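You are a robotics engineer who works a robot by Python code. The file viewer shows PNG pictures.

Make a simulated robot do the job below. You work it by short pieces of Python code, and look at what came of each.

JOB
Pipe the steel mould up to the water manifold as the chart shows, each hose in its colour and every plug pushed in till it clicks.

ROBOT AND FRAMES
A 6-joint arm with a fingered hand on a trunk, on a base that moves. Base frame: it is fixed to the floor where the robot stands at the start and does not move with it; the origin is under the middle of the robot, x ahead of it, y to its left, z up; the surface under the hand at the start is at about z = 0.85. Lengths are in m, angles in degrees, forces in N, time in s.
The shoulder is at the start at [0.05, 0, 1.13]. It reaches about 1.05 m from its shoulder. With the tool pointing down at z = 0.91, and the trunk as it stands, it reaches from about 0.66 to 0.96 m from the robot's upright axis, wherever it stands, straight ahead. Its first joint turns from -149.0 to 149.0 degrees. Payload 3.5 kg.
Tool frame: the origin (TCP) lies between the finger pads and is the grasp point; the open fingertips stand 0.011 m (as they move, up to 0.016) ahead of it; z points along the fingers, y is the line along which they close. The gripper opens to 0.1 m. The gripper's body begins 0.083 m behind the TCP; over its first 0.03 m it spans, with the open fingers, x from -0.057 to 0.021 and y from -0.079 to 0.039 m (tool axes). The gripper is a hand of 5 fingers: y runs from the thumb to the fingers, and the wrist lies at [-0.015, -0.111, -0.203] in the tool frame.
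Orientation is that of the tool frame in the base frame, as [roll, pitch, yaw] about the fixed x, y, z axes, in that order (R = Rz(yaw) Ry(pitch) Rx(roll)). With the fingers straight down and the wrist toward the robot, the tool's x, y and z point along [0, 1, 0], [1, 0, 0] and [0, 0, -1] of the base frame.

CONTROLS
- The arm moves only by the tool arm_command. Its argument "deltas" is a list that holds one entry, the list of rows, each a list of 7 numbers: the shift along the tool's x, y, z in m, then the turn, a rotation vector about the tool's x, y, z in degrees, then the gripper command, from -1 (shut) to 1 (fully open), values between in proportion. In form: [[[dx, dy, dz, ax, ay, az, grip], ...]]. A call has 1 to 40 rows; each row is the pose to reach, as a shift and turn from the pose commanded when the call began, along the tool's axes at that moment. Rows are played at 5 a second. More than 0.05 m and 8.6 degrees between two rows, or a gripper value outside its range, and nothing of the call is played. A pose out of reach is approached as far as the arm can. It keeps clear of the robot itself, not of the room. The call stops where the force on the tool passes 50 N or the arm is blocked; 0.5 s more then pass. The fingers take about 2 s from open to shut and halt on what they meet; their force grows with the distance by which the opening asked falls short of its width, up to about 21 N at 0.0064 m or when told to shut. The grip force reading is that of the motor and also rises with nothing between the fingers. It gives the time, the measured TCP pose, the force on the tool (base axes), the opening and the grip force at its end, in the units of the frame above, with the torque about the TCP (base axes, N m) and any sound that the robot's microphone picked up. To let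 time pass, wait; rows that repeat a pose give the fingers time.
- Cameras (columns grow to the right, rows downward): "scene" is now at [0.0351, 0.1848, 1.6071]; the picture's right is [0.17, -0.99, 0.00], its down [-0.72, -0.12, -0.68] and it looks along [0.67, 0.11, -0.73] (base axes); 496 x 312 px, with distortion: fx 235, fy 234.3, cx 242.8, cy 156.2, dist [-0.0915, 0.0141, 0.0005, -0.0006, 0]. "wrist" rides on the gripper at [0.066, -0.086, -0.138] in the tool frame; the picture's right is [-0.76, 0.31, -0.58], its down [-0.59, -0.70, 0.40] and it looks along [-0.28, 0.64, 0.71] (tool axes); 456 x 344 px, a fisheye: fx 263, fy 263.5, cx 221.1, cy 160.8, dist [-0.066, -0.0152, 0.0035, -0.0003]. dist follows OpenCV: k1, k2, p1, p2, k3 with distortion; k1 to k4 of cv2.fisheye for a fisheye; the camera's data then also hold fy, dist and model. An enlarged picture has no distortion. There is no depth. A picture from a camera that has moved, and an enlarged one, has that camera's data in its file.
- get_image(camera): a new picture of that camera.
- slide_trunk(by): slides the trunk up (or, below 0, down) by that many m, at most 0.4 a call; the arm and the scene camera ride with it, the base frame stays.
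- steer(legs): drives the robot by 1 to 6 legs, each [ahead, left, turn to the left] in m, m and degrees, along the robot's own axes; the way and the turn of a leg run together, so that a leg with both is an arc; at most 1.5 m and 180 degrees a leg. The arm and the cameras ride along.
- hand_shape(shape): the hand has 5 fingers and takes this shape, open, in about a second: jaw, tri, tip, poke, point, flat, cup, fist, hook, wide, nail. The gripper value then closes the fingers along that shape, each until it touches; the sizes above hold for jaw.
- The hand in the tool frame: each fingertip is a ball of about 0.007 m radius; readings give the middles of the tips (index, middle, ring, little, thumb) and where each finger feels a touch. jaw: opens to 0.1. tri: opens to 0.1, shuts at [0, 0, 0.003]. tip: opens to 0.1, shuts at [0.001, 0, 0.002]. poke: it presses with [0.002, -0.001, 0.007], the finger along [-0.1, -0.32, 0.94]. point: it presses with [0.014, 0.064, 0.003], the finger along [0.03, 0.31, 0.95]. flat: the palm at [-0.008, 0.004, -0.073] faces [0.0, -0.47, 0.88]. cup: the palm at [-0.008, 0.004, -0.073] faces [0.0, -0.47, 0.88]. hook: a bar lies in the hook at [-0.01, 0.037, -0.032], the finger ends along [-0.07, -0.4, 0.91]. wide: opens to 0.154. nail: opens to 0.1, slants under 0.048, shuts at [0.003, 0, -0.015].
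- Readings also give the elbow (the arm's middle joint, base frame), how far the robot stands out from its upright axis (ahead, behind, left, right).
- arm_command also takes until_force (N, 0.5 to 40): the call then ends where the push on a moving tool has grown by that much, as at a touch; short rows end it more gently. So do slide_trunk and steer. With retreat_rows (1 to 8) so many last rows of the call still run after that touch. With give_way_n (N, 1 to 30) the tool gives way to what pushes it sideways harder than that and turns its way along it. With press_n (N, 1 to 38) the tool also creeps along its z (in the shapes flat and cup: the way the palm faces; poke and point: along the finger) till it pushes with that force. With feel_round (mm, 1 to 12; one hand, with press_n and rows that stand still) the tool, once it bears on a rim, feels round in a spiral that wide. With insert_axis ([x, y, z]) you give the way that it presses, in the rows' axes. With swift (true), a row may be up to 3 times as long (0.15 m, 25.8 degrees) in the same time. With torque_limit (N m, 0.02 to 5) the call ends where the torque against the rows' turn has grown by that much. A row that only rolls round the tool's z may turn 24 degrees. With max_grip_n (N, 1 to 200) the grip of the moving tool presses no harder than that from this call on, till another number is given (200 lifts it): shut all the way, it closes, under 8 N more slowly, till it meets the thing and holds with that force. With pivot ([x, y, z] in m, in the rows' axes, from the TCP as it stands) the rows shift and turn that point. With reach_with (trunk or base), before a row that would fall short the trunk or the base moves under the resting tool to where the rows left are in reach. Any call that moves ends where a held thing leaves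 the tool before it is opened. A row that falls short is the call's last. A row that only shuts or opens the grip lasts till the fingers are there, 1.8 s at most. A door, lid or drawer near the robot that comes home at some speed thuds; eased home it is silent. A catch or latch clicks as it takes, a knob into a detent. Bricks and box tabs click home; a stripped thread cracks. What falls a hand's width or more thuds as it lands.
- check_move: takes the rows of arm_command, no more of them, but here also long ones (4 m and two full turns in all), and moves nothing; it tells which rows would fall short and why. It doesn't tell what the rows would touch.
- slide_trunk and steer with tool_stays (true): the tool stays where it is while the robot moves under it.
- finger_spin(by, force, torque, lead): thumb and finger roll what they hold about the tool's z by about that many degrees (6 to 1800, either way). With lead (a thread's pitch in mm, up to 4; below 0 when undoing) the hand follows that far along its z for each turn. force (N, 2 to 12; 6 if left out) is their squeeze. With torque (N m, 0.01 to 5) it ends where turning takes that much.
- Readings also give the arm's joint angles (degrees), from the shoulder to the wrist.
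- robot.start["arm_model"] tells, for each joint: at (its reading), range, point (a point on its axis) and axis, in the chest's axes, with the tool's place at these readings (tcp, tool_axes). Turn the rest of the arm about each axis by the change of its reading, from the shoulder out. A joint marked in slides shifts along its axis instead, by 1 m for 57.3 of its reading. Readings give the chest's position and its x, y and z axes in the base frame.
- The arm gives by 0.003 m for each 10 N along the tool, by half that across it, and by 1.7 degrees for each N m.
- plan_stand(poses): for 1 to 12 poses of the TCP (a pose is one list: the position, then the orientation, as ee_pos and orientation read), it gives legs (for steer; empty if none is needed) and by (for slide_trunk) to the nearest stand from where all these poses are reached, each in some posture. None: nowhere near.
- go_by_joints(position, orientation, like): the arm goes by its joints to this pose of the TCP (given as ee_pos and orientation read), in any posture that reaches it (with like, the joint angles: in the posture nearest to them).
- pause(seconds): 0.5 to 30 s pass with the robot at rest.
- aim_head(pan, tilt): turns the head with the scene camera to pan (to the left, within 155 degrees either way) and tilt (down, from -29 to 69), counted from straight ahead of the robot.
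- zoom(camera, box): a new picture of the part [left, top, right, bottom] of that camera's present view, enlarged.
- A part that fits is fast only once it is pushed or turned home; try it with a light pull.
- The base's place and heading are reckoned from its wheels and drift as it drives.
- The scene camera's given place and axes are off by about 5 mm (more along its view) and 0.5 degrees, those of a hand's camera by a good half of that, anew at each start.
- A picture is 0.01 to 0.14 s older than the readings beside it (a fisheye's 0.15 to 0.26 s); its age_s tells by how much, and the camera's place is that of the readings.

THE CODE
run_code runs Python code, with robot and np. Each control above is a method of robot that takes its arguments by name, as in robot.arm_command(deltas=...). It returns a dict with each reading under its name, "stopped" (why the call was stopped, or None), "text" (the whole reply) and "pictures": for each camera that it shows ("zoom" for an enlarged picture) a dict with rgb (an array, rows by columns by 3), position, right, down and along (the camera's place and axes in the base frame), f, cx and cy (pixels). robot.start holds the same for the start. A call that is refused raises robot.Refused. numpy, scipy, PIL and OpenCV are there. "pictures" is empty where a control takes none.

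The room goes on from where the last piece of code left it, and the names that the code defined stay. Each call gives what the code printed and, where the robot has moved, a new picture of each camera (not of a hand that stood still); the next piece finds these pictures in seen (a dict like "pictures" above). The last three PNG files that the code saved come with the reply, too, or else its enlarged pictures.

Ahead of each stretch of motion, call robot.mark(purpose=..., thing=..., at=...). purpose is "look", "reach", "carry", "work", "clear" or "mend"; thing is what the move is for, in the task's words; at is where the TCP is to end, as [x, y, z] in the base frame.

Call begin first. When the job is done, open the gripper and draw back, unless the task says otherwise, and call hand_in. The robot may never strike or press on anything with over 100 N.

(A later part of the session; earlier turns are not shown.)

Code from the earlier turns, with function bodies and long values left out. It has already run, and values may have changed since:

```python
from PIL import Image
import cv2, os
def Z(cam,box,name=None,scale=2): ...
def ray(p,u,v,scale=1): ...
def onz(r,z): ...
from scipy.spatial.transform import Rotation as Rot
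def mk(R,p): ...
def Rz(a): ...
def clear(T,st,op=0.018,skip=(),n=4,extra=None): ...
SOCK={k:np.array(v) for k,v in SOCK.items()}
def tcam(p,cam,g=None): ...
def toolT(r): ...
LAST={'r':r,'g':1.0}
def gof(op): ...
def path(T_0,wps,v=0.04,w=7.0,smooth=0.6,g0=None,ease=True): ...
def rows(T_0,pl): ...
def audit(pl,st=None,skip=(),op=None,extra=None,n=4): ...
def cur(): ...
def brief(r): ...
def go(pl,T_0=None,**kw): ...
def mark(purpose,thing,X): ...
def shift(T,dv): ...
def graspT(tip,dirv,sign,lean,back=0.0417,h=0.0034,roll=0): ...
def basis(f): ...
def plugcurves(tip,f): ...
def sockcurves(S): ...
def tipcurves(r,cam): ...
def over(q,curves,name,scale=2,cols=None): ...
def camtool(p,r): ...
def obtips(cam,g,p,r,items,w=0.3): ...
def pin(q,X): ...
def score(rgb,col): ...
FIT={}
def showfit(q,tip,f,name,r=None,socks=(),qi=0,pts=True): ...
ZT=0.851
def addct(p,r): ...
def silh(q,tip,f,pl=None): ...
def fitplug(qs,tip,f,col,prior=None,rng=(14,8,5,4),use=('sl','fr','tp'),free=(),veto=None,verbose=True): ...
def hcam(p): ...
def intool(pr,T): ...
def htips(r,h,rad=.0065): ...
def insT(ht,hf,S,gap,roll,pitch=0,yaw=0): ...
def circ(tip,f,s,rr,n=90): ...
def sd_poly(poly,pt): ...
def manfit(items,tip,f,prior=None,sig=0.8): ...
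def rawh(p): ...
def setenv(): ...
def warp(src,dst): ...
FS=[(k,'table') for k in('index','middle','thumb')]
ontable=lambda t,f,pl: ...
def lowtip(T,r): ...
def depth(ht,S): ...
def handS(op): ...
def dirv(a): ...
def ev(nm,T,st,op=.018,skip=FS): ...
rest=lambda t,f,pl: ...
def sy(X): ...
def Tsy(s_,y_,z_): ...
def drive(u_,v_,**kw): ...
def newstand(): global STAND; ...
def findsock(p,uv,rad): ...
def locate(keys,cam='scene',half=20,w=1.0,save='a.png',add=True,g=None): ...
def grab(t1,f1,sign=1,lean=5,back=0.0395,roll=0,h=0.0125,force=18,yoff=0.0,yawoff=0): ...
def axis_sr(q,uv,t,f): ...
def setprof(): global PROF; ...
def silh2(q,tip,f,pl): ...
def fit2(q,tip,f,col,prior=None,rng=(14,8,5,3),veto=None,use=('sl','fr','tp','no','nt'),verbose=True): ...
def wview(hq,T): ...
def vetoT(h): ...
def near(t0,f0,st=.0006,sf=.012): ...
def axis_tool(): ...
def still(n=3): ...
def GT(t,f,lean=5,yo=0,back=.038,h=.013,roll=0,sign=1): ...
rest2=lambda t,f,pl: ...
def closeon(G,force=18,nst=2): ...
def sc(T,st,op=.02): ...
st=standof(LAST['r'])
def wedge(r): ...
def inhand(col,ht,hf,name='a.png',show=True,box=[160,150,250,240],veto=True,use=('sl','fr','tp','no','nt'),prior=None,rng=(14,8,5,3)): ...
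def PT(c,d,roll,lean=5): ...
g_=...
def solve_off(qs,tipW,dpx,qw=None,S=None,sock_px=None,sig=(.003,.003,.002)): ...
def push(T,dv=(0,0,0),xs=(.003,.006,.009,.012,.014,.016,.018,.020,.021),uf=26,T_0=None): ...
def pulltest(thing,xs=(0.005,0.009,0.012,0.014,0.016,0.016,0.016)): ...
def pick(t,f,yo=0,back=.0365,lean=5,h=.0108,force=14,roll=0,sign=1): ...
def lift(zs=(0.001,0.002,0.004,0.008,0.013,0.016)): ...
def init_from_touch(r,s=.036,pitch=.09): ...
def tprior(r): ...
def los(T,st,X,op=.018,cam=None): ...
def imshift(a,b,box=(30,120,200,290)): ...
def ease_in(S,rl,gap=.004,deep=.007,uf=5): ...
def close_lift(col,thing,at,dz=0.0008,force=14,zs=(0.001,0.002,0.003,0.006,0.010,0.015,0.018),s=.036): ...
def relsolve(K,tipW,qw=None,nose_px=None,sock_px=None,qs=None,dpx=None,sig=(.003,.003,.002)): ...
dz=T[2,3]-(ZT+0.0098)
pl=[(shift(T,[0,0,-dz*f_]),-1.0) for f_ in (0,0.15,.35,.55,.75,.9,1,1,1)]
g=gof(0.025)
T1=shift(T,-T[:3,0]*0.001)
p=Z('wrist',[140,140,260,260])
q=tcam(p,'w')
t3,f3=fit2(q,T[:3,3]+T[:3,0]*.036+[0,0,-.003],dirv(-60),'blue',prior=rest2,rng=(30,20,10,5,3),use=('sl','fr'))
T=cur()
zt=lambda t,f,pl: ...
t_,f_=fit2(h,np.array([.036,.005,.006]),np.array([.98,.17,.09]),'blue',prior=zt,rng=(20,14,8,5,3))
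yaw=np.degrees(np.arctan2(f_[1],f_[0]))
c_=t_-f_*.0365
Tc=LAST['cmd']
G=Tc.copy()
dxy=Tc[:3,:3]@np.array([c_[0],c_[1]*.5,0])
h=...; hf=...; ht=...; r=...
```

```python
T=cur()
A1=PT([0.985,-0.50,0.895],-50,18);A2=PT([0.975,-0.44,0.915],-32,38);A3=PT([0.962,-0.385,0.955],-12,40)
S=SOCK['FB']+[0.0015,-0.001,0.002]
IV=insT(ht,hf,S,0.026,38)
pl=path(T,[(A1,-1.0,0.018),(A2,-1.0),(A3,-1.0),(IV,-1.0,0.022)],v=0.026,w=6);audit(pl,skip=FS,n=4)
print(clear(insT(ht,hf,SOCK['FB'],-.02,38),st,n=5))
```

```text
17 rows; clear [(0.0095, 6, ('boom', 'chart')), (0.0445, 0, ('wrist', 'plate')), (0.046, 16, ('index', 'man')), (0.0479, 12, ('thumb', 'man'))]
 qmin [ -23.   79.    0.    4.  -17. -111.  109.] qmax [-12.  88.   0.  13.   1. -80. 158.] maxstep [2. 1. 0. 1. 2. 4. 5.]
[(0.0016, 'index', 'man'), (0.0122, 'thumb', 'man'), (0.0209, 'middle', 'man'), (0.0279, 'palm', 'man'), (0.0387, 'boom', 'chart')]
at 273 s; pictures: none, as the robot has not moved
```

```python
A2=PT([0.975,-0.455,0.92],-32,38);A3=PT([0.962,-0.39,0.96],-12,40)
pl=path(T,[(A1,-1.0,0.018),(A2,-1.0),(A3,-1.0),(IV,-1.0,0.022)],v=0.026,w=6);audit(pl,skip=FS,n=2)
r=go(pl);wedge(r)
pw2=Z('wrist',[110,135,200,225],'b.png');qw2=tcam(pw2,'w')
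ps=Z('scene',[221,143,251,163],'c.png');qs=tcam(ps,'s',g_)
ht1,hf1,h=inhand('blue',ht,hf,prior=tprior(r),show=False)
T=cur();tipW=T[:3,:3]@ht1+T[:3,3];fW=T[:3,:3]@hf1;print(tipW,fW)
over(qs,plugcurves(tipW,fW)+sockcurves(SOCK['FB']),'a.png')
print(pin(qw2,SOCK['FB'])*2+.5,pin(qw2,tipW)*2+.5,qw2['position'])
```

```text
17 rows; clear [(0.0118, 4, ('boom', 'chart')), (0.0445, 0, ('wrist', 'plate'))]
 qmin [ -23.   79.    0.    4.  -17. -110.  109.] qmax [-12.  88.   0.  13.   1. -80. 158.] maxstep [2. 1. 0. 1. 3. 4. 5.]
tcp [ 0.9548 -0.3187  0.9672] F [-0.  -0.2  0.9] {'stopped': None, 'clock': 276.6, 'torque': [0.0, 0.03, 0.0], 'opening': 0.0088, 'gripper_force': 13.2, 'touch': [[0.0092, 0.0076, 0.0027], [-0.0098, 0.0076, 0.0028], None, None, [0.002, -0.0098, 0.0029]], "joints allow a turn about the tool's z of": [80.0, -50.0]} q [-23.0, 87.9, 0.0, 5.1, -0.4, -83.4, 109.1] chestz 1.214
  tips [[0.0102, 0.0122, 0.0025], [-0.0105, 0.0085, 0.002], [0.0013, -0.0156, 0.0033]]
  touch-tip mm [[-1.0, -4.6, 0.2], [0.7, -0.9, 0.8], [0.7, 5.8, -0.4]]
edges 30 rms 1.33 prior [1.1] tip [0.0388 0.0087 0.018 ] dir [0.8863 0.2551 0.3864] ctr [ 0.0052 -0.001   0.0033]
[ 0.995  -0.3144  0.9507] [ 0.9191  0.0379 -0.3922]
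[[325.9742 213.4027]] [[615.1712 413.5768]] [ 1.0095 -0.3347  1.1282]
at 278 s; pictures: scene, wrist, b.png, c.png, a.png
```

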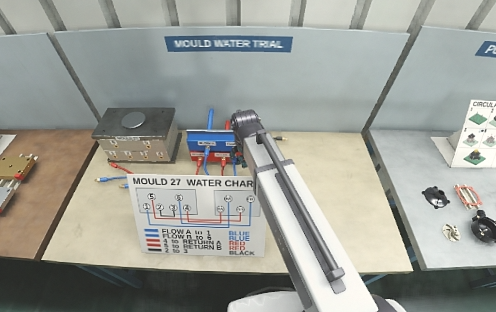

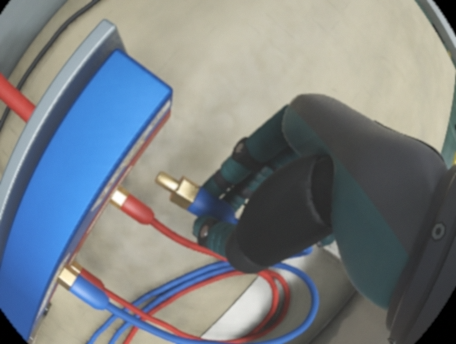

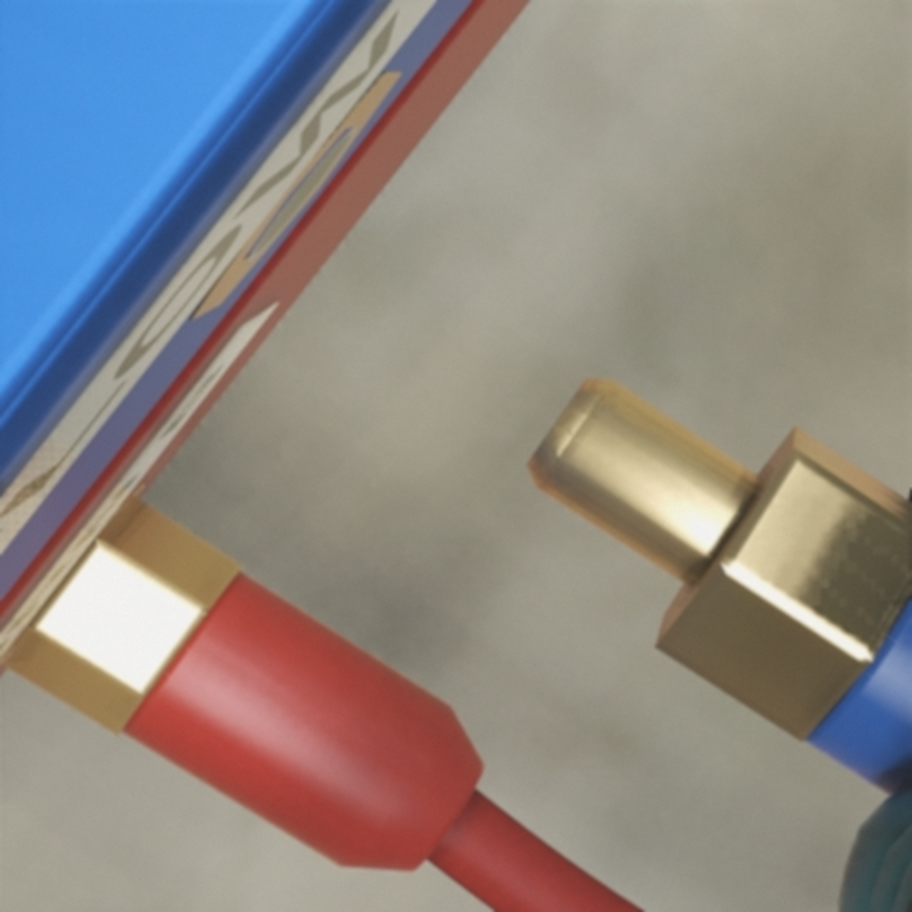

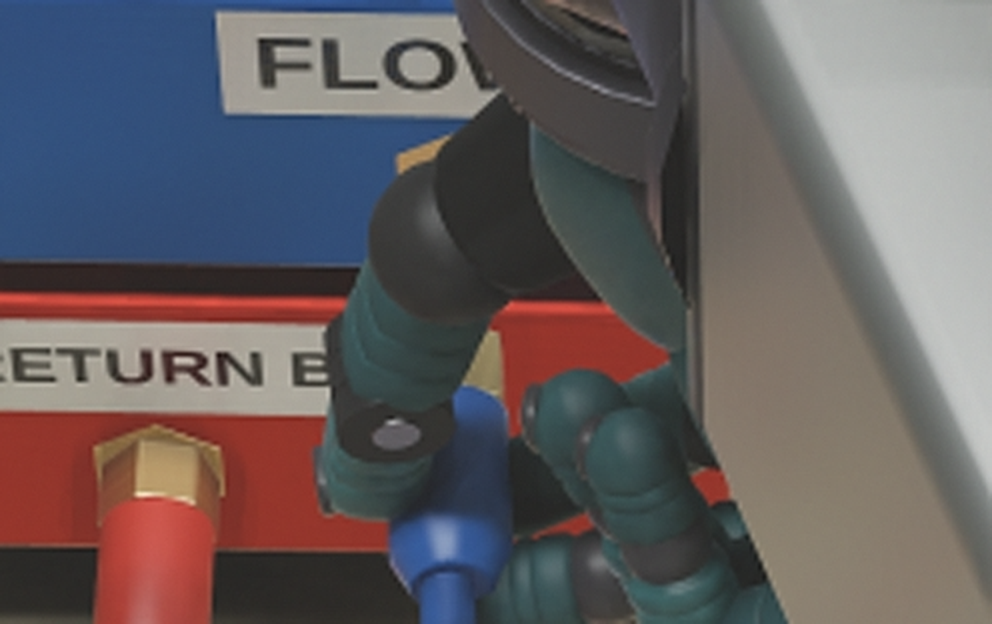

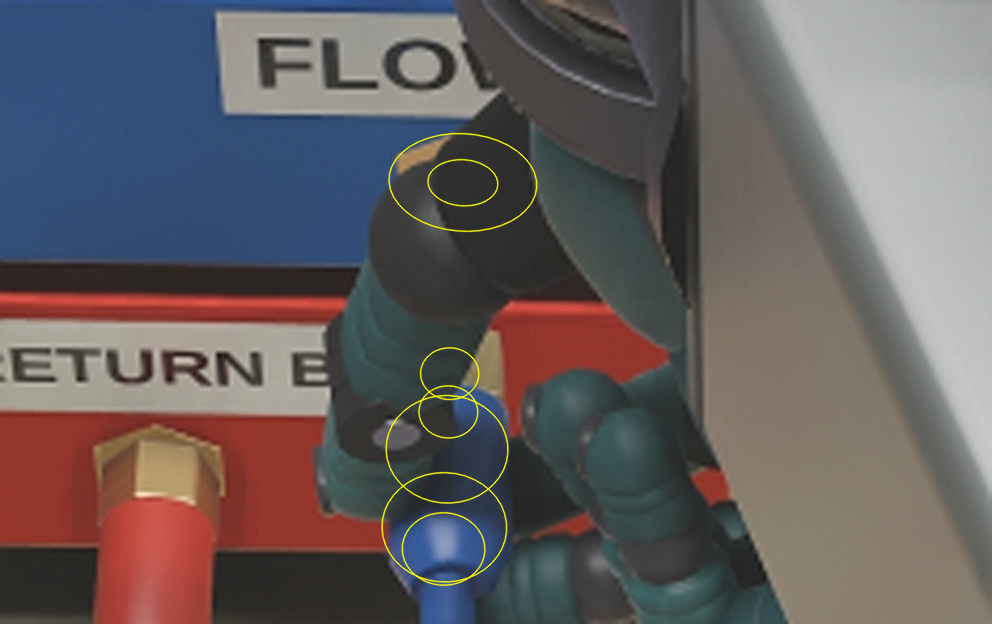

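```python
T=cur()
X=onz(ray(wview(hcam(pw2),T),299,194.5,2),SOCK['FB'][2]);dlt=SOCK['FB']-X;print('delta',dlt)
def joint(col,ht0,hf0,dlt,sbox,wbox=[150,145,250,245],names=('a.png','b.png'),gs=None):
    p=Z('wrist',wbox);ps=Z('scene',sbox);T=cur();h=hcam(p);qs=tcam(ps,'s',g_ if gs is None else gs)
    t_,f_=fit2(h,ht0,hf0,col,veto=vetoT(h),prior=lambda t,f,pl:[((t-f*t[0])[2]-.002)/.001],rng=(22,14,8,5,3));Mw=FIT['M'];showfit(h,t_,f_,names[0])
    # slide / tilt the plug within the wrist camera's blind direction to fit the scene edges
    tw=T[:3,:3]@t_+T[:3,3]+dlt;fw=T[:3,:3]@f_;cw=T[:3,:3]@h['position']+T[:3,3]+dlt;ry=(tw-fw*.035-cw);ry/=np.linalg.norm(ry)
    a=np.cross(ry,fw);a/=np.linalg.norm(a)
    pr=lambda t,f,pl:[((t-f*.035)-(tw-fw*.035))@a/.0004,((t-f*.035)-(tw-fw*.035))@np.cross(a,ry)/.0002,(f-fw)@a/.004,(f-fw)@ry/.006]
    t2,f2=fit2(qs,tw,fw,col,prior=pr,use=('sl','tp','fr'),rng=(10,6,4,3));showfit(qs,t2,f2,names[1])
    print('wrist',tw,fw,'joint',t2,f2);return t_,f_,t2,f2
ht1,hf1,tj,fj=joint('blue',np.array([.044,.001,.005]),np.array([.997,.03,.07]),dlt,[221,143,251,163])
```

```text
delta [0.0013 0.0004 0.    ]
edges 69 rms 0.72 prior [-0.5] tip [ 0.0439 -0.0032  0.0054] dir [ 0.9948 -0.0488  0.0894] ctr [ 0.0061 -0.0014  0.002 ]
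edges 35 rms 1.01 prior [ -0.6   0.2 -11.2   5.7] tip [ 0.999  -0.31    0.9639] dir [0.9896 0.1438 0.008 ] ctr [ 0.9614 -0.3155  0.9636]
wrist [ 1.     -0.3124  0.9683] [0.9949 0.0946 0.0361] joint [ 0.999  -0.31    0.9639] [0.9896 0.1438 0.008 ]
at 278 s; pictures: a.png, b.png
```

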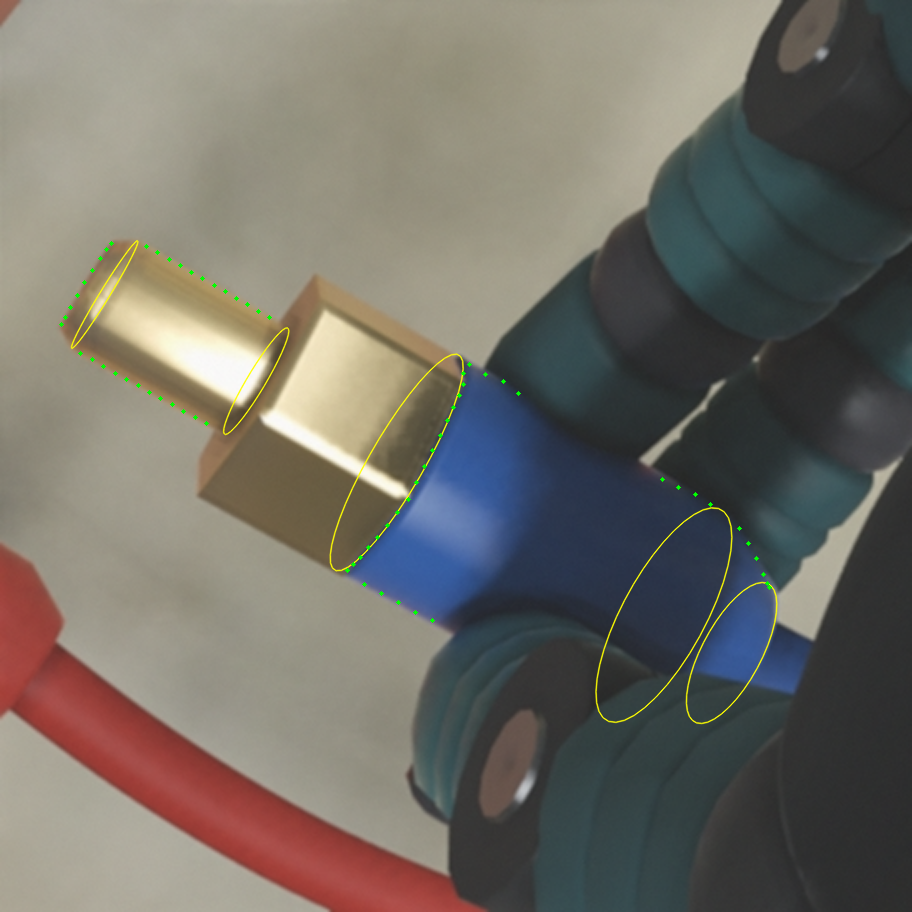

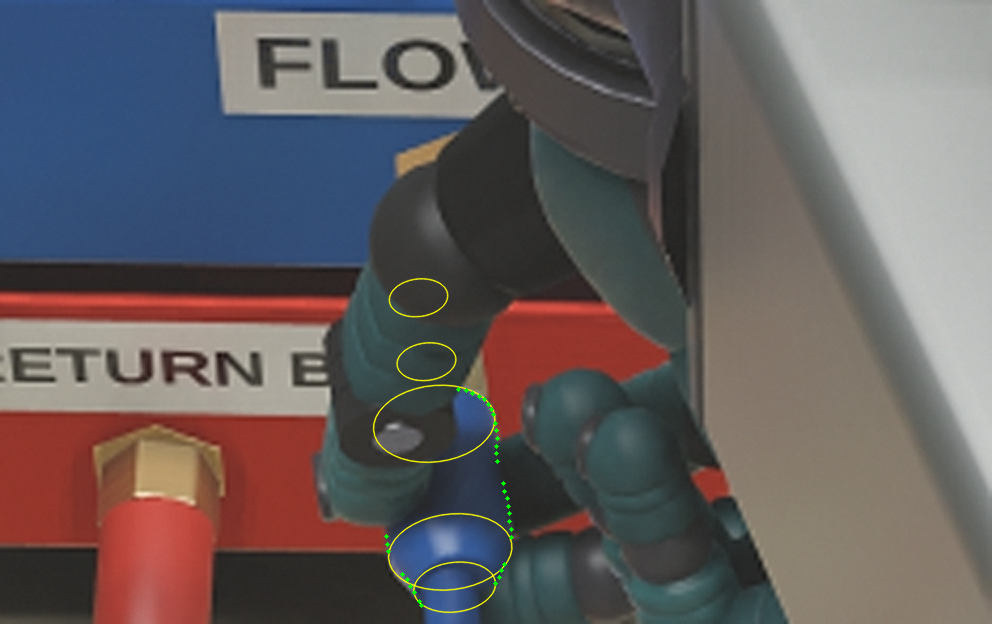

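```python
ht,hf=ht1,hf1
def nudge(D,yaw=0,pitch=0,v=0.007,w=2.5):
    """move the held plug's tip by D, turning about the tip"""
    T=cur();tp=T[:3,:3]@ht+T[:3,3];Rr=Rz(yaw)@Rot.from_euler('y',-pitch,degrees=True).as_matrix()@T[:3,:3]
    G=mk(Rr,tp+np.array(D)-Rr@ht);r=go(path(T,[(G,-1.0,v)],w=w));wedge(r);return r
r=nudge([0.0152,-0.0036,0.0002],yaw=-4.5,pitch=-0.5)
pw2=Z('wrist',[125,145,195,215],'c.png');qw2=wview(hcam(pw2),cur())
ht1,hf1,tj,fj=joint('blue',ht,hf,dlt,[221,141,251,161])
print(pin(qw2,SOCK['FB']-dlt)*2+.5,np.stack([(pin(qw2,SOCK['FB']+e*.001)[0]-pin(qw2,SOCK['FB'])[0])*2 for e in np.eye(3)]))
```

```text
tcp [ 0.9707 -0.3184  0.9682] F [-0.3 -1.7  1. ] {'stopped': None, 'clock': 279.3, 'torque': [0.01, 0.0, 0.07], 'opening': 0.0107, 'gripper_force': 14.0, 'touch': [[0.0081, 0.0078, 0.0028], [-0.0075, 0.0081, 0.0038], None, None, [0.0004, -0.0088, 0.0029]], "joints allow a turn about the tool's z of": [70.0, -60.0]} q [-22.9, 88.0, 0.0, 5.9, -0.8, -83.8, 113.3] chestz 1.214
  tips [[0.0078, 0.0085, 0.0025], [-0.0084, 0.0092, 0.0041], [0.0014, -0.0146, 0.0032]]
  touch-tip mm [[0.3, -0.7, 0.3], [0.9, -1.1, -0.3], [-1.0, 5.8, -0.3]]
edges 65 rms 0.64 prior [0.1] tip [ 0.0434 -0.004   0.0092] dir [ 0.9836 -0.0761  0.1637] ctr [ 0.006  -0.0011  0.003 ]
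edges 40 rms 0.75 prior [-0.7  0.1 -0.2  0.4] tip [ 1.0149 -0.3115  0.9619] dir [ 0.9962  0.0864 -0.0127] ctr [ 0.9771 -0.3148  0.9623]
wrist [ 1.0161 -0.3125  0.9666] [ 0.9963  0.0854 -0.0104] joint [ 1.0149 -0.3115  0.9619] [ 0.9962  0.0864 -0.0127]
[[389.3992 362.9228]] [[-17.1285 -10.3096]
 [-10.818   16.4677]
 [ -1.2834   2.4023]]
at 279 s; pictures: scene, wrist, c.png, a.png, b.png
```

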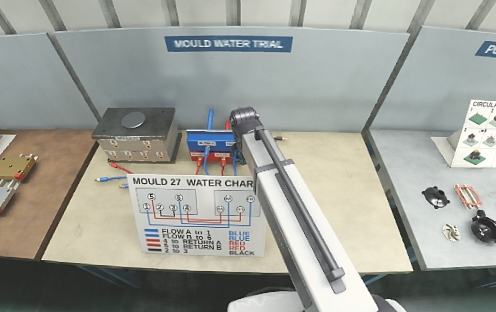

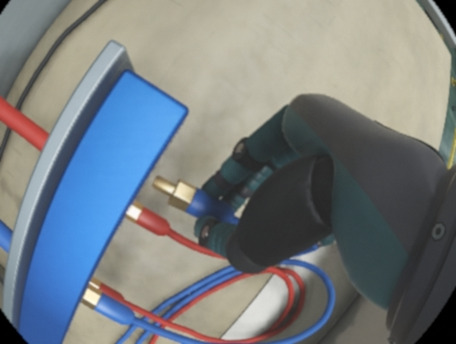

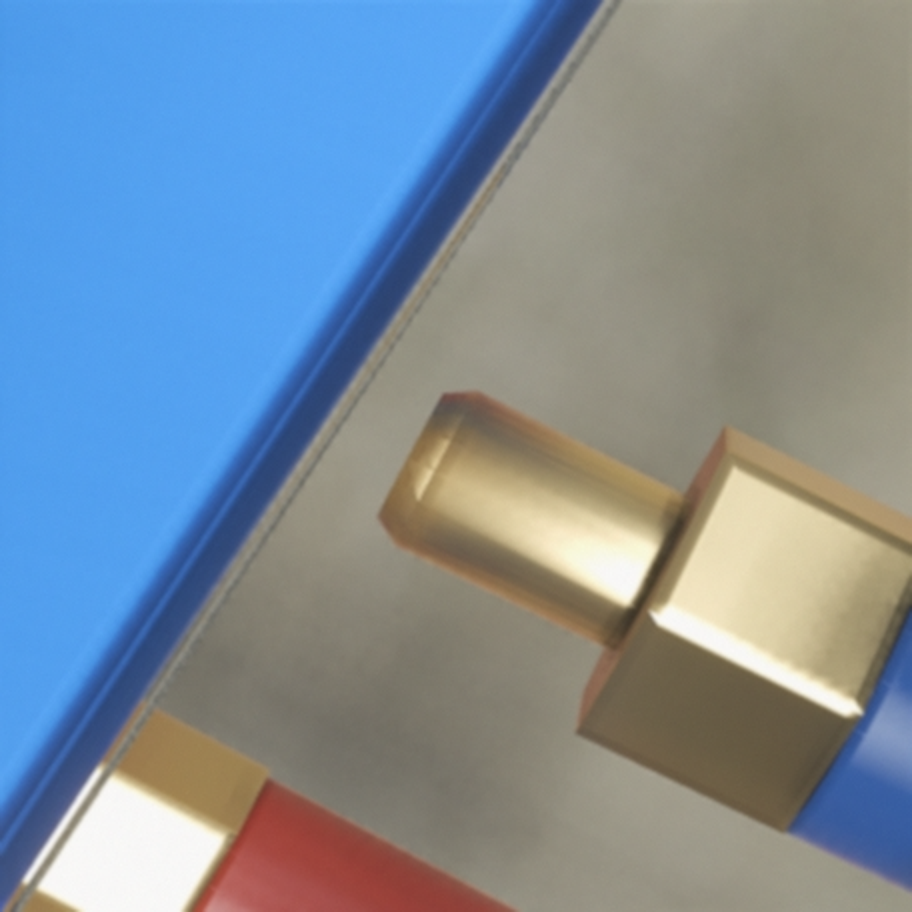

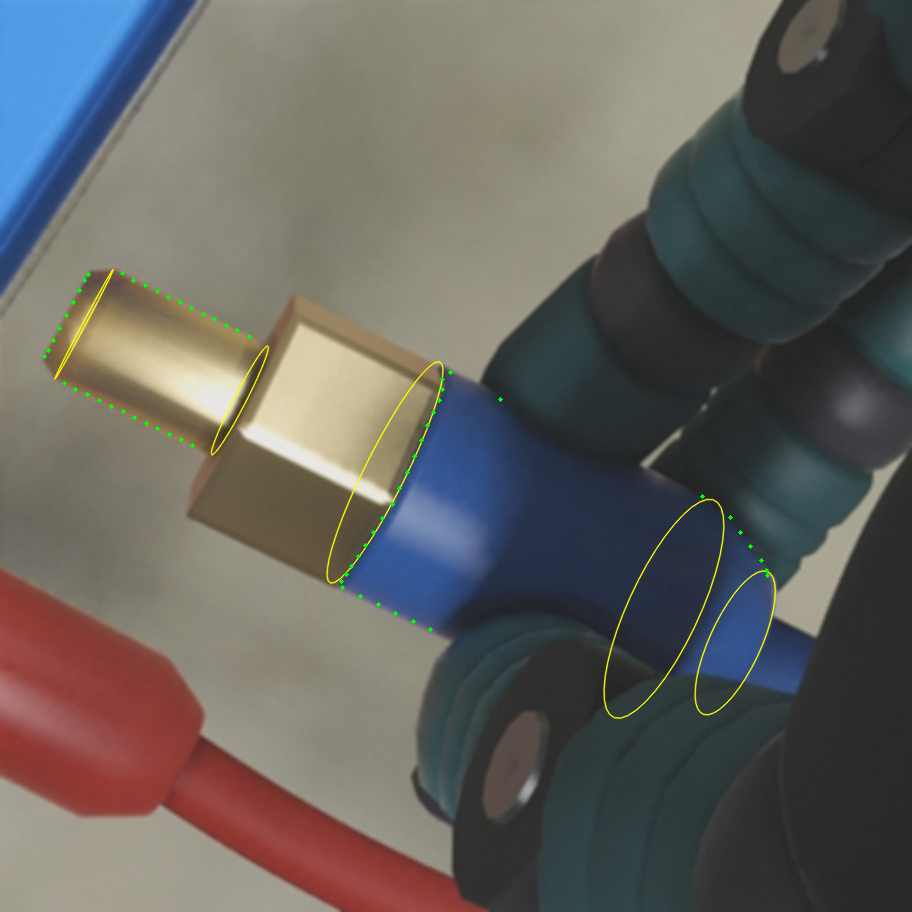

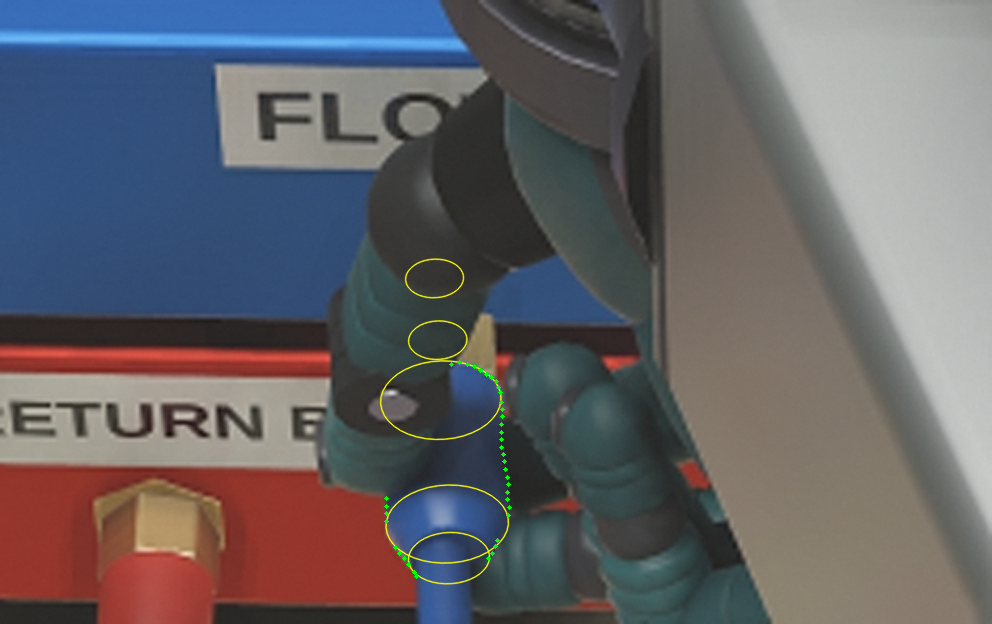

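```python
ht,hf=ht1,hf1
r=nudge([0.0015,-0.0045,0.0029],v=0.004)
pw2=Z('wrist',[125,145,195,215],'c.png');qw2=wview(hcam(pw2),cur())
ht1,hf1,tj,fj=joint('blue',ht,hf,dlt,[221,141,251,161])
print(SOCK['FB']-tj)
```

```text
tcp [ 0.9729 -0.3228  0.9691] F [-0.6 -0.9  0.3] {'stopped': None, 'clock': 280.2, 'torque': [-0.01, -0.02, 0.03], 'opening': 0.0107, 'gripper_force': 13.7, 'touch': [[0.0084, 0.0083, 0.0032], [-0.0078, 0.0073, 0.0042], None, None, [0.0009, -0.009, 0.0029]], "joints allow a turn about the tool's z of": [70.0, -60.0]} q [-22.4, 88.2, 0.0, 5.9, -0.8, -84.0, 112.8] chestz 1.214
  tips [[0.0078, 0.0085, 0.0025], [-0.0084, 0.0092, 0.0041], [0.0014, -0.0146, 0.0032]]
  touch-tip mm [[0.6, -0.2, 0.7], [0.6, -1.9, 0.1], [-0.5, 5.6, -0.3]]
edges 59 rms 1.21 prior [-1.7] tip [ 0.0453 -0.0071  0.0042] dir [ 0.9877 -0.1309  0.0851] ctr [ 0.0078 -0.0021  0.0009]
edges 31 rms 0.99 prior [-2.2  0.1 -0.5  0.3] tip [ 1.0182 -0.3158  0.9674] dir [0.993  0.0829 0.0837] ctr [ 0.9805 -0.319   0.9642]
wrist [ 1.0199 -0.3176  0.9735] [0.9931 0.0808 0.0853] joint [ 1.0182 -0.3158  0.9674] [0.993  0.0829 0.0837]
[ 0.0012  0.0002 -0.0026]
at 280 s; pictures: scene, wrist, c.png, a.png, b.png
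```

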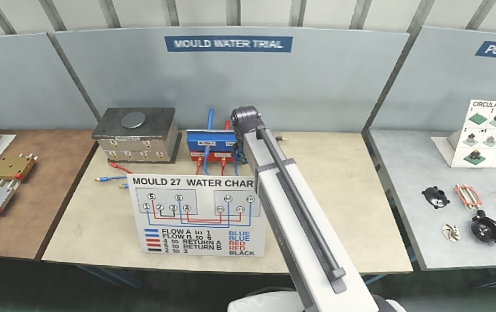

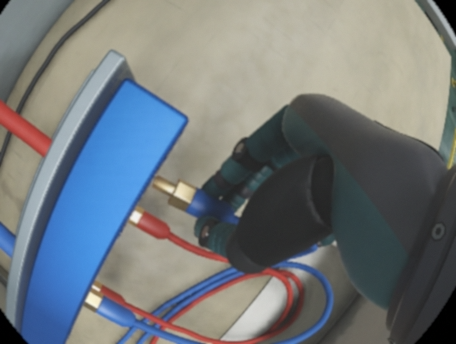

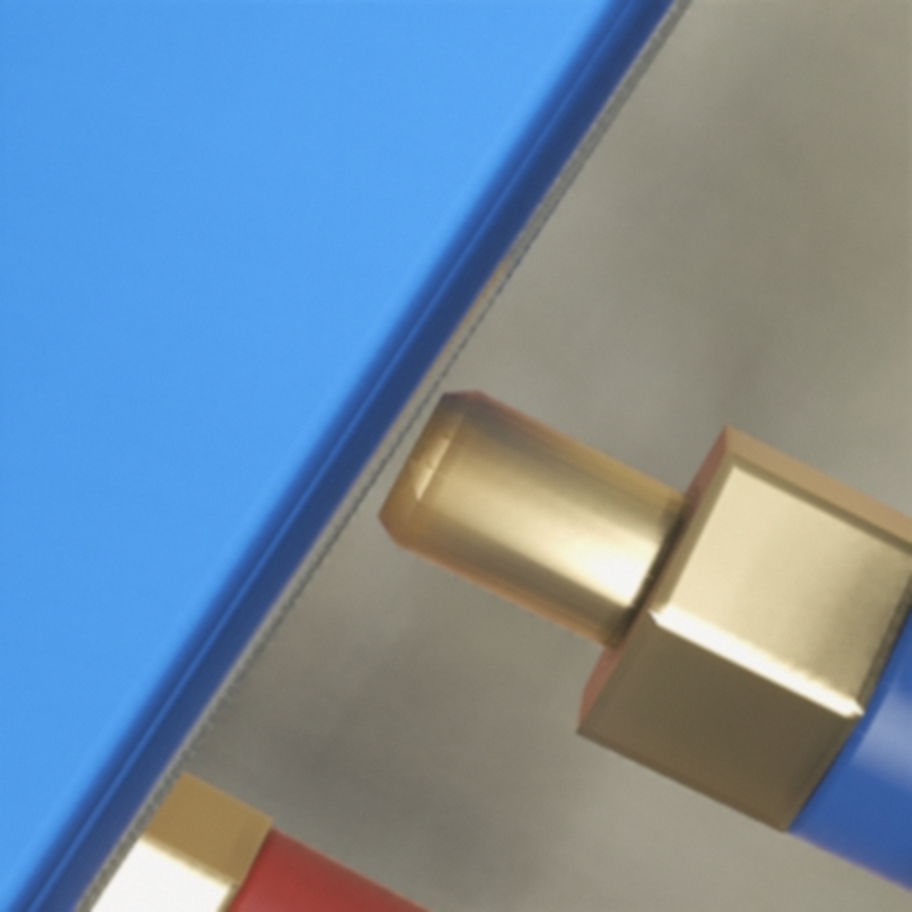

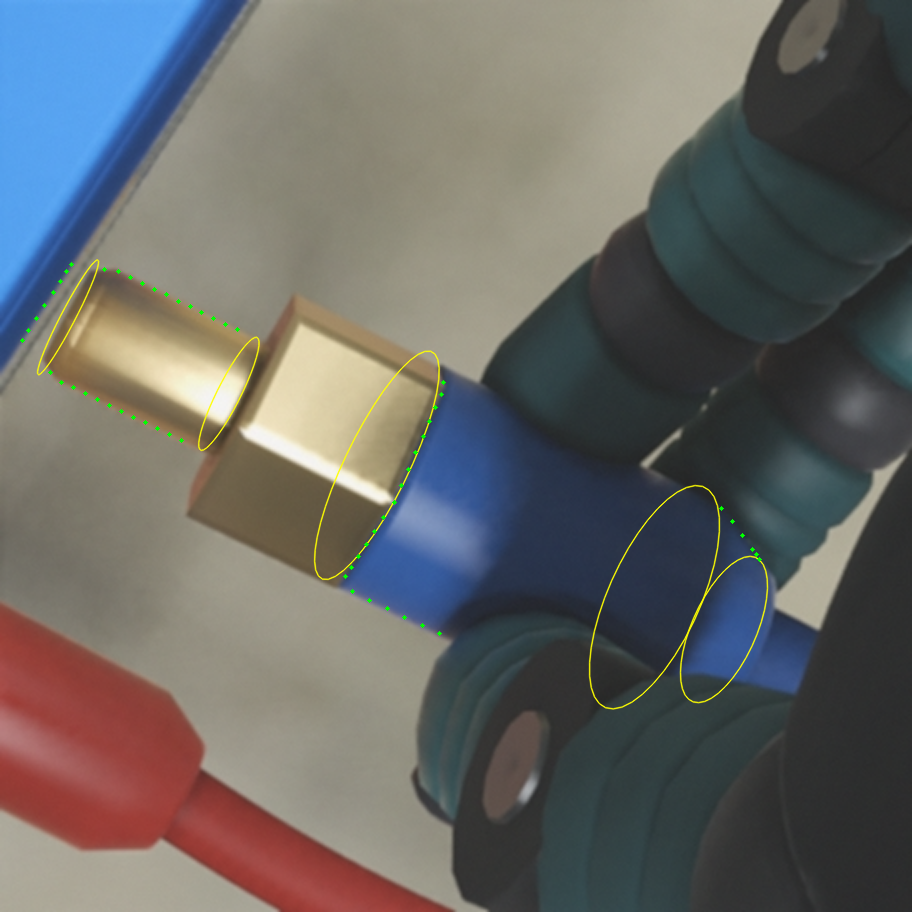

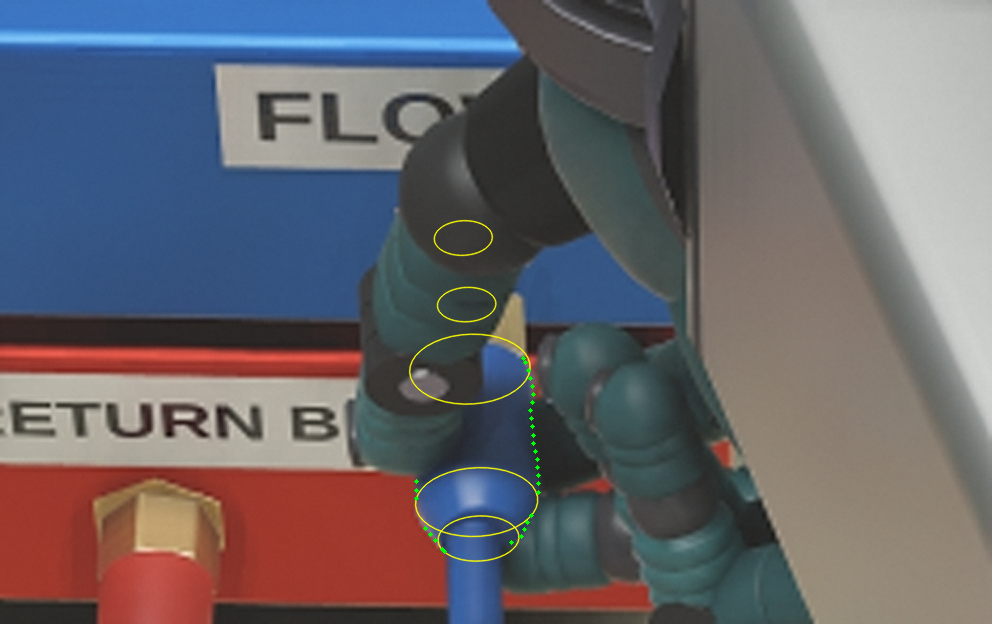

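```python
mark('work','blue hose plug into FLOW B',cur()[:3,3]+[.016,0,0])
T=cur();T1=shift(T,[0,-0.0003,0.0001])
pl=[(shift(T1,[0.0015*k,0,0]),-1.0) for k in range(1,7)]
r=go(pl,until_force=4.5);wedge(r);print('moved',cur()[:3,3]-T[:3,3])
pw2=Z('wrist',[150,145,250,245],'b.png')
ps=Z('scene',[221,141,251,161],'a.png')
```

```text
tcp [ 0.9807 -0.3238  0.9689] F [ 1.2 -0.5  1. ] {'stopped': "stopped in row 6: the force on the tool changed by as much as was asked; the commanded pose now lies on the row's line, as far along as the tool got", 'clock': 282.2, 'torque': [0.04, -0.02, 0.05], 'opening': 0.0065, 'gripper_force': 20.3, 'touch': [[0.0073, 0.0067, 0.0029], [-0.0134, 0.0054, 0.0042], None, None, [-0.0003, -0.0103, 0.0025]], "joints allow a turn about the tool's z of": [70.0, -260.0], 'stopped in row 6': "the force on the tool changed by as much as was asked; the commanded pose now lies on the row's line, as far along as the tool got"} q [-22.2, 88.3, 0.0, 6.4, -0.8, -84.1, 112.6] chestz 1.2141
  tips [[0.0076, 0.0079, 0.0023], [-0.0153, 0.0082, 0.004], [0.0001, -0.0137, 0.0024]]
  touch-tip mm [[-0.3, -1.2, 0.6], [1.9, -2.8, 0.2], [-0.4, 3.4, 0.1]]
moved [ 0.0078 -0.001  -0.0002]
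at 282 s; pictures: scene, wrist, b.png, a.png
```

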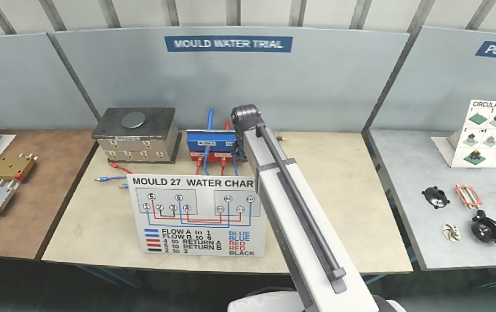

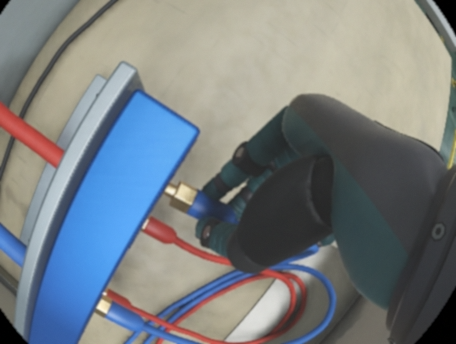

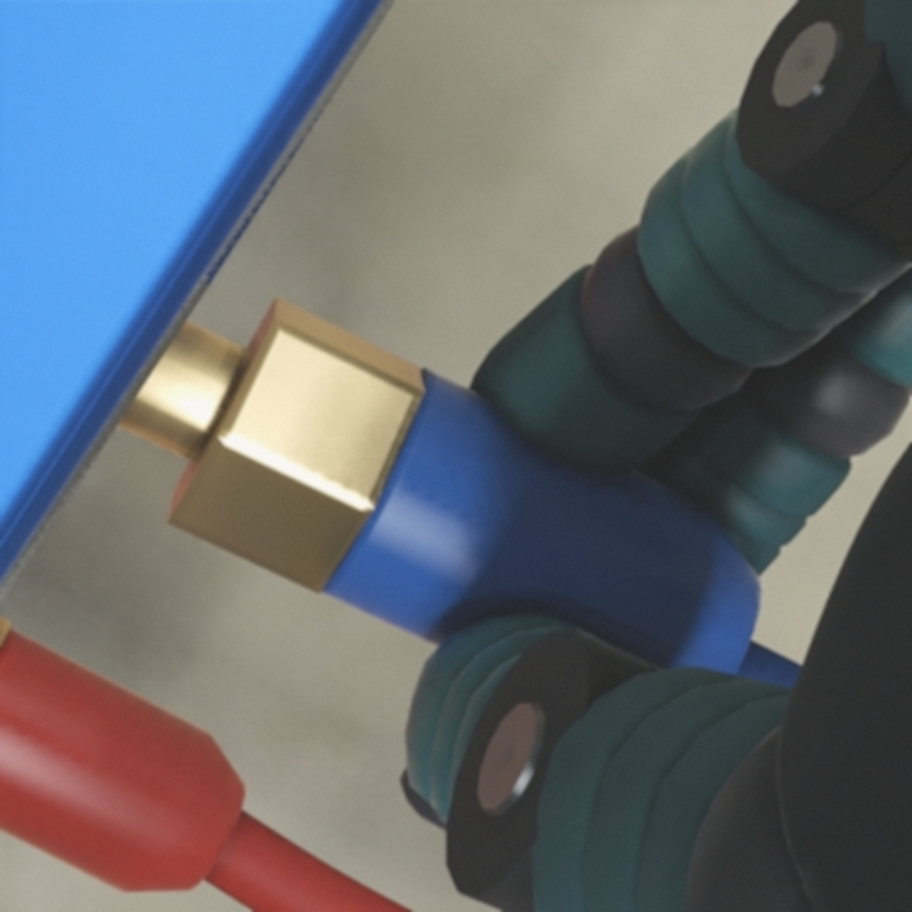

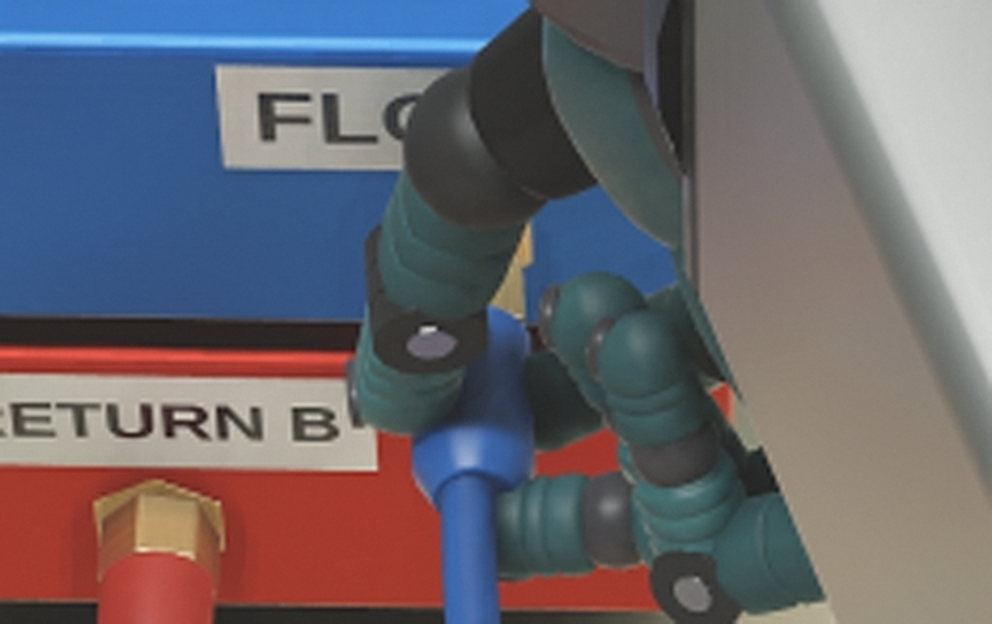

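```python
r=push(cur(),(0,0.003,-0.0005),xs=(.003,.006,.009,.012,.014,.016,.018,.020,.021))
pw2=Z('wrist',[150,145,250,245],'b.png')
ps=Z('scene',[221,141,251,161],'a.png')
```

```text
tcp [ 0.9917 -0.3231  0.9695] F [-6.9 -1.1  0.5] {'stopped': "stopped in row 9: the force on the tool changed by as much as was asked; the commanded pose now lies on the row's line, as far along as the tool got", 'clock': 284.9, 'torque': [0.01, 0.0, -0.08], 'opening': 0.0029, 'gripper_force': 20.9, 'touch': [[0.0082, 0.0071, 0.0025], [-0.009, 0.0082, 0.0039], None, None, [-0.0003, -0.0088, 0.004]], "joints allow a turn about the tool's z of": [70.0, -260.0], 'heard': 'snap', 'stopped in row 9': "the force on the tool changed by as much as was asked; the commanded pose now lies on the row's line, as far along as the tool got"} q [-21.9, 88.3, 0.0, 7.2, -0.4, -85.0, 112.6] chestz 1.2149
  tips [[0.009, 0.0078, 0.002], [-0.0103, 0.0103, 0.0059], [-0.0013, -0.0138, 0.003]]
  touch-tip mm [[-0.8, -0.7, 0.5], [1.3, -2.1, -2.0], [1.0, 5.0, 1.0]]
HEARD snap
at 285 s; pictures: scene, wrist, b.png, a.png
```

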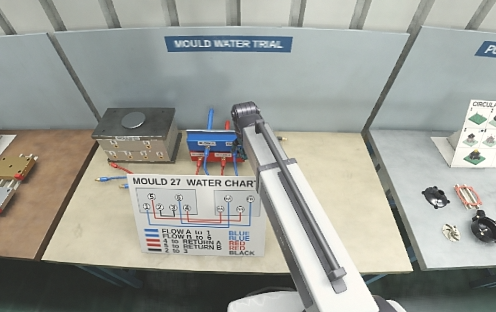

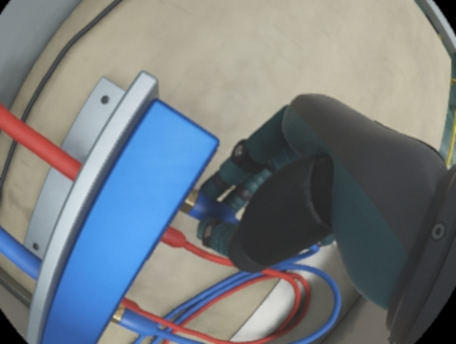

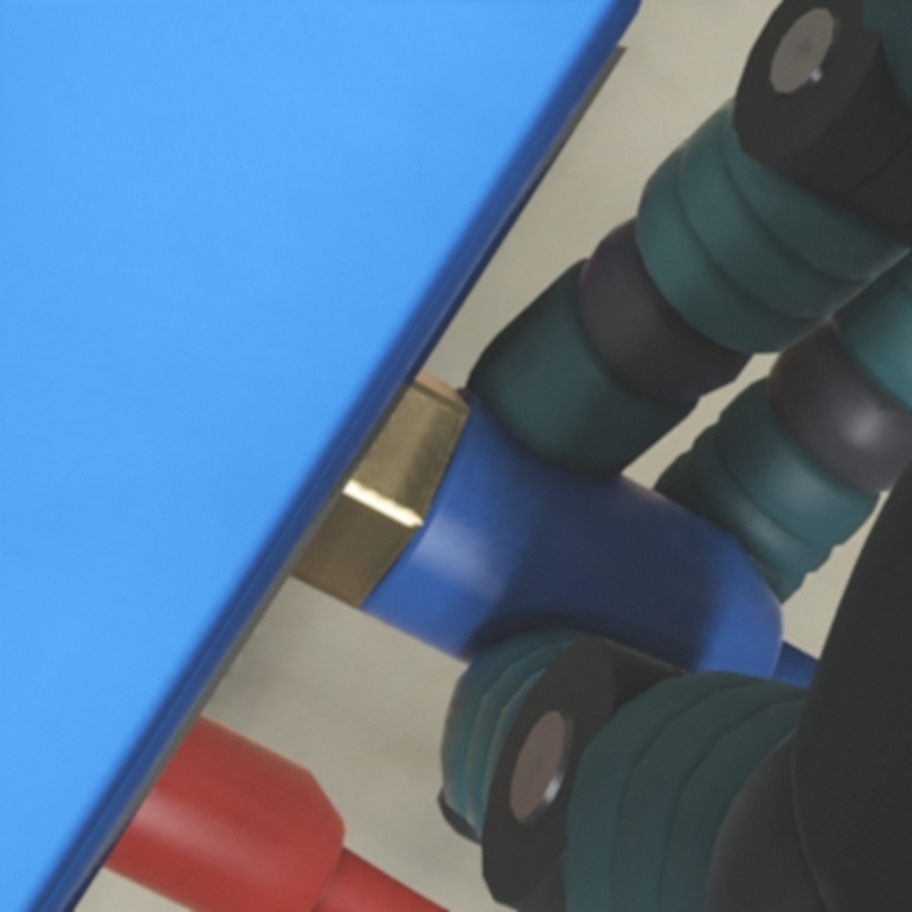

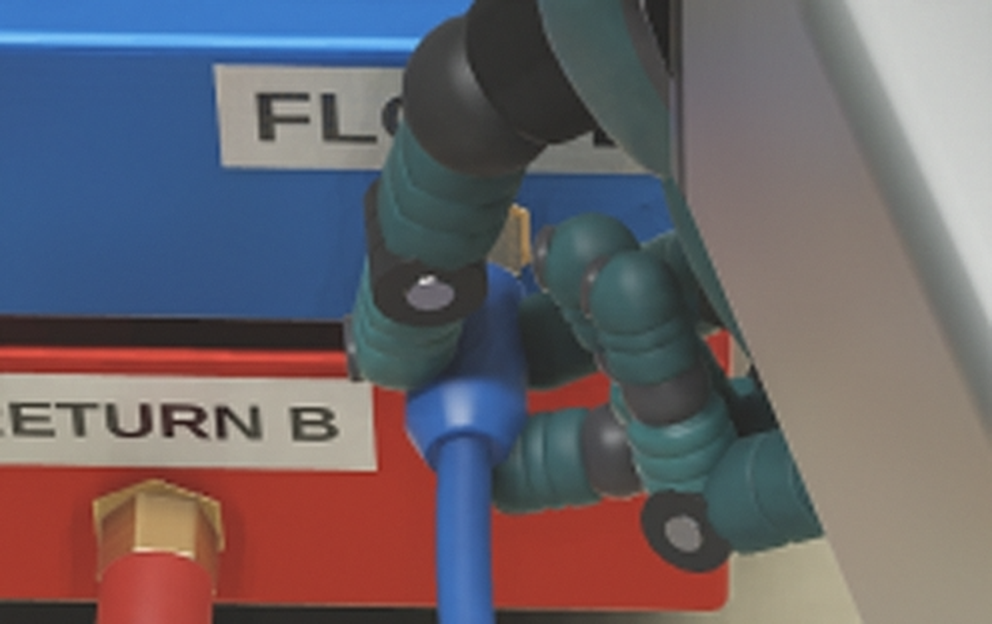

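```python
r=pulltest('blue plug in FLOW B',xs=(0.003,0.005,0.007,0.008,0.008,0.008))
pk=Z('scene',[236,122,296,160],'a.png')
```

```text
tcp [ 0.9885 -0.3213  0.969 ] F [ 7.8 -1.3  0.9] {'stopped': None, 'clock': 286.2, 'mean force': [7.37, -0.91, 0.58], 'torque': [0.02, -0.08, -0.05], 'opening': 0.0026, 'gripper_force': 20.5, 'touch': [[0.0093, 0.0073, 0.003], [-0.0089, 0.0084, 0.0045], None, None, [0.0016, -0.01, 0.004]], "joints allow a turn about the tool's z of": [70.0, -260.0]} q [-22.2, 88.3, 0.0, 6.8, -0.7, -84.3, 113.0] chestz 1.2143
  tips [[0.0099, 0.0094, 0.003], [-0.0108, 0.0094, 0.0054], [0.0011, -0.0134, 0.0021]]
PULL [ 7.3 -1.3  0.6]
at 286 s; pictures: scene, wrist, a.png
```

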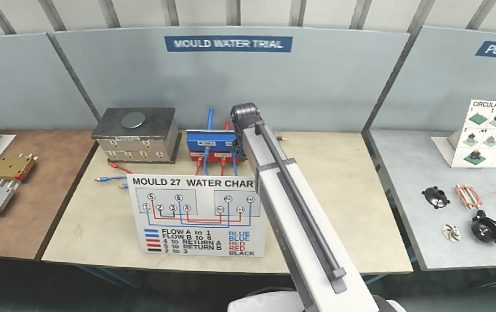

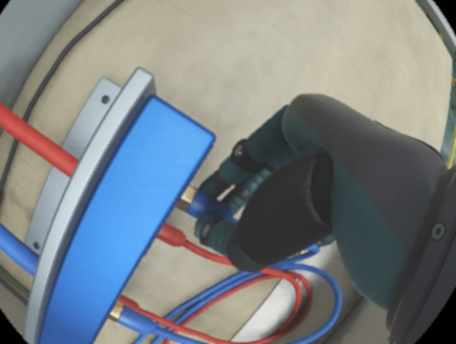

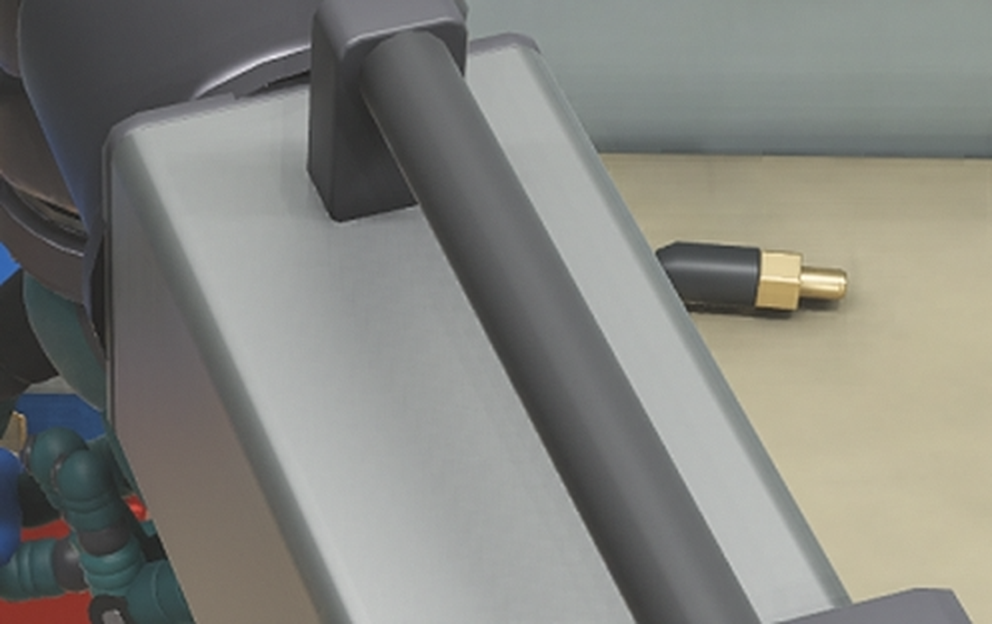

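```python
pl_=Z('scene',[40,140,160,215],'a.png');ql=tcam(pl_,'s',g_)
im=np.array(Image.open('a.png'))
for u_ in np.arange(0.6,1.11,0.1):
    for v_ in np.arange(0.1,0.71,0.1):
        uv=pin(ql,np.array([u_,v_,ZT]))[0]*2+.5
        if 0<uv[0]<im.shape[1] and 0<uv[1]<im.shape[0]:
            cv2.circle(im,tuple(int(a) for a in uv),2,(255,0,255),-1);cv2.putText(im,f'{u_:.1f},{v_:.1f}',(int(uv[0])+3,int(uv[1])+12),0,.35,(255,0,255))
Image.fromarray(im).save('a.png')
Z('scene',[0,150,150,280],'b.png');
```

```text
at 286 s; pictures: a.png, b.png
```

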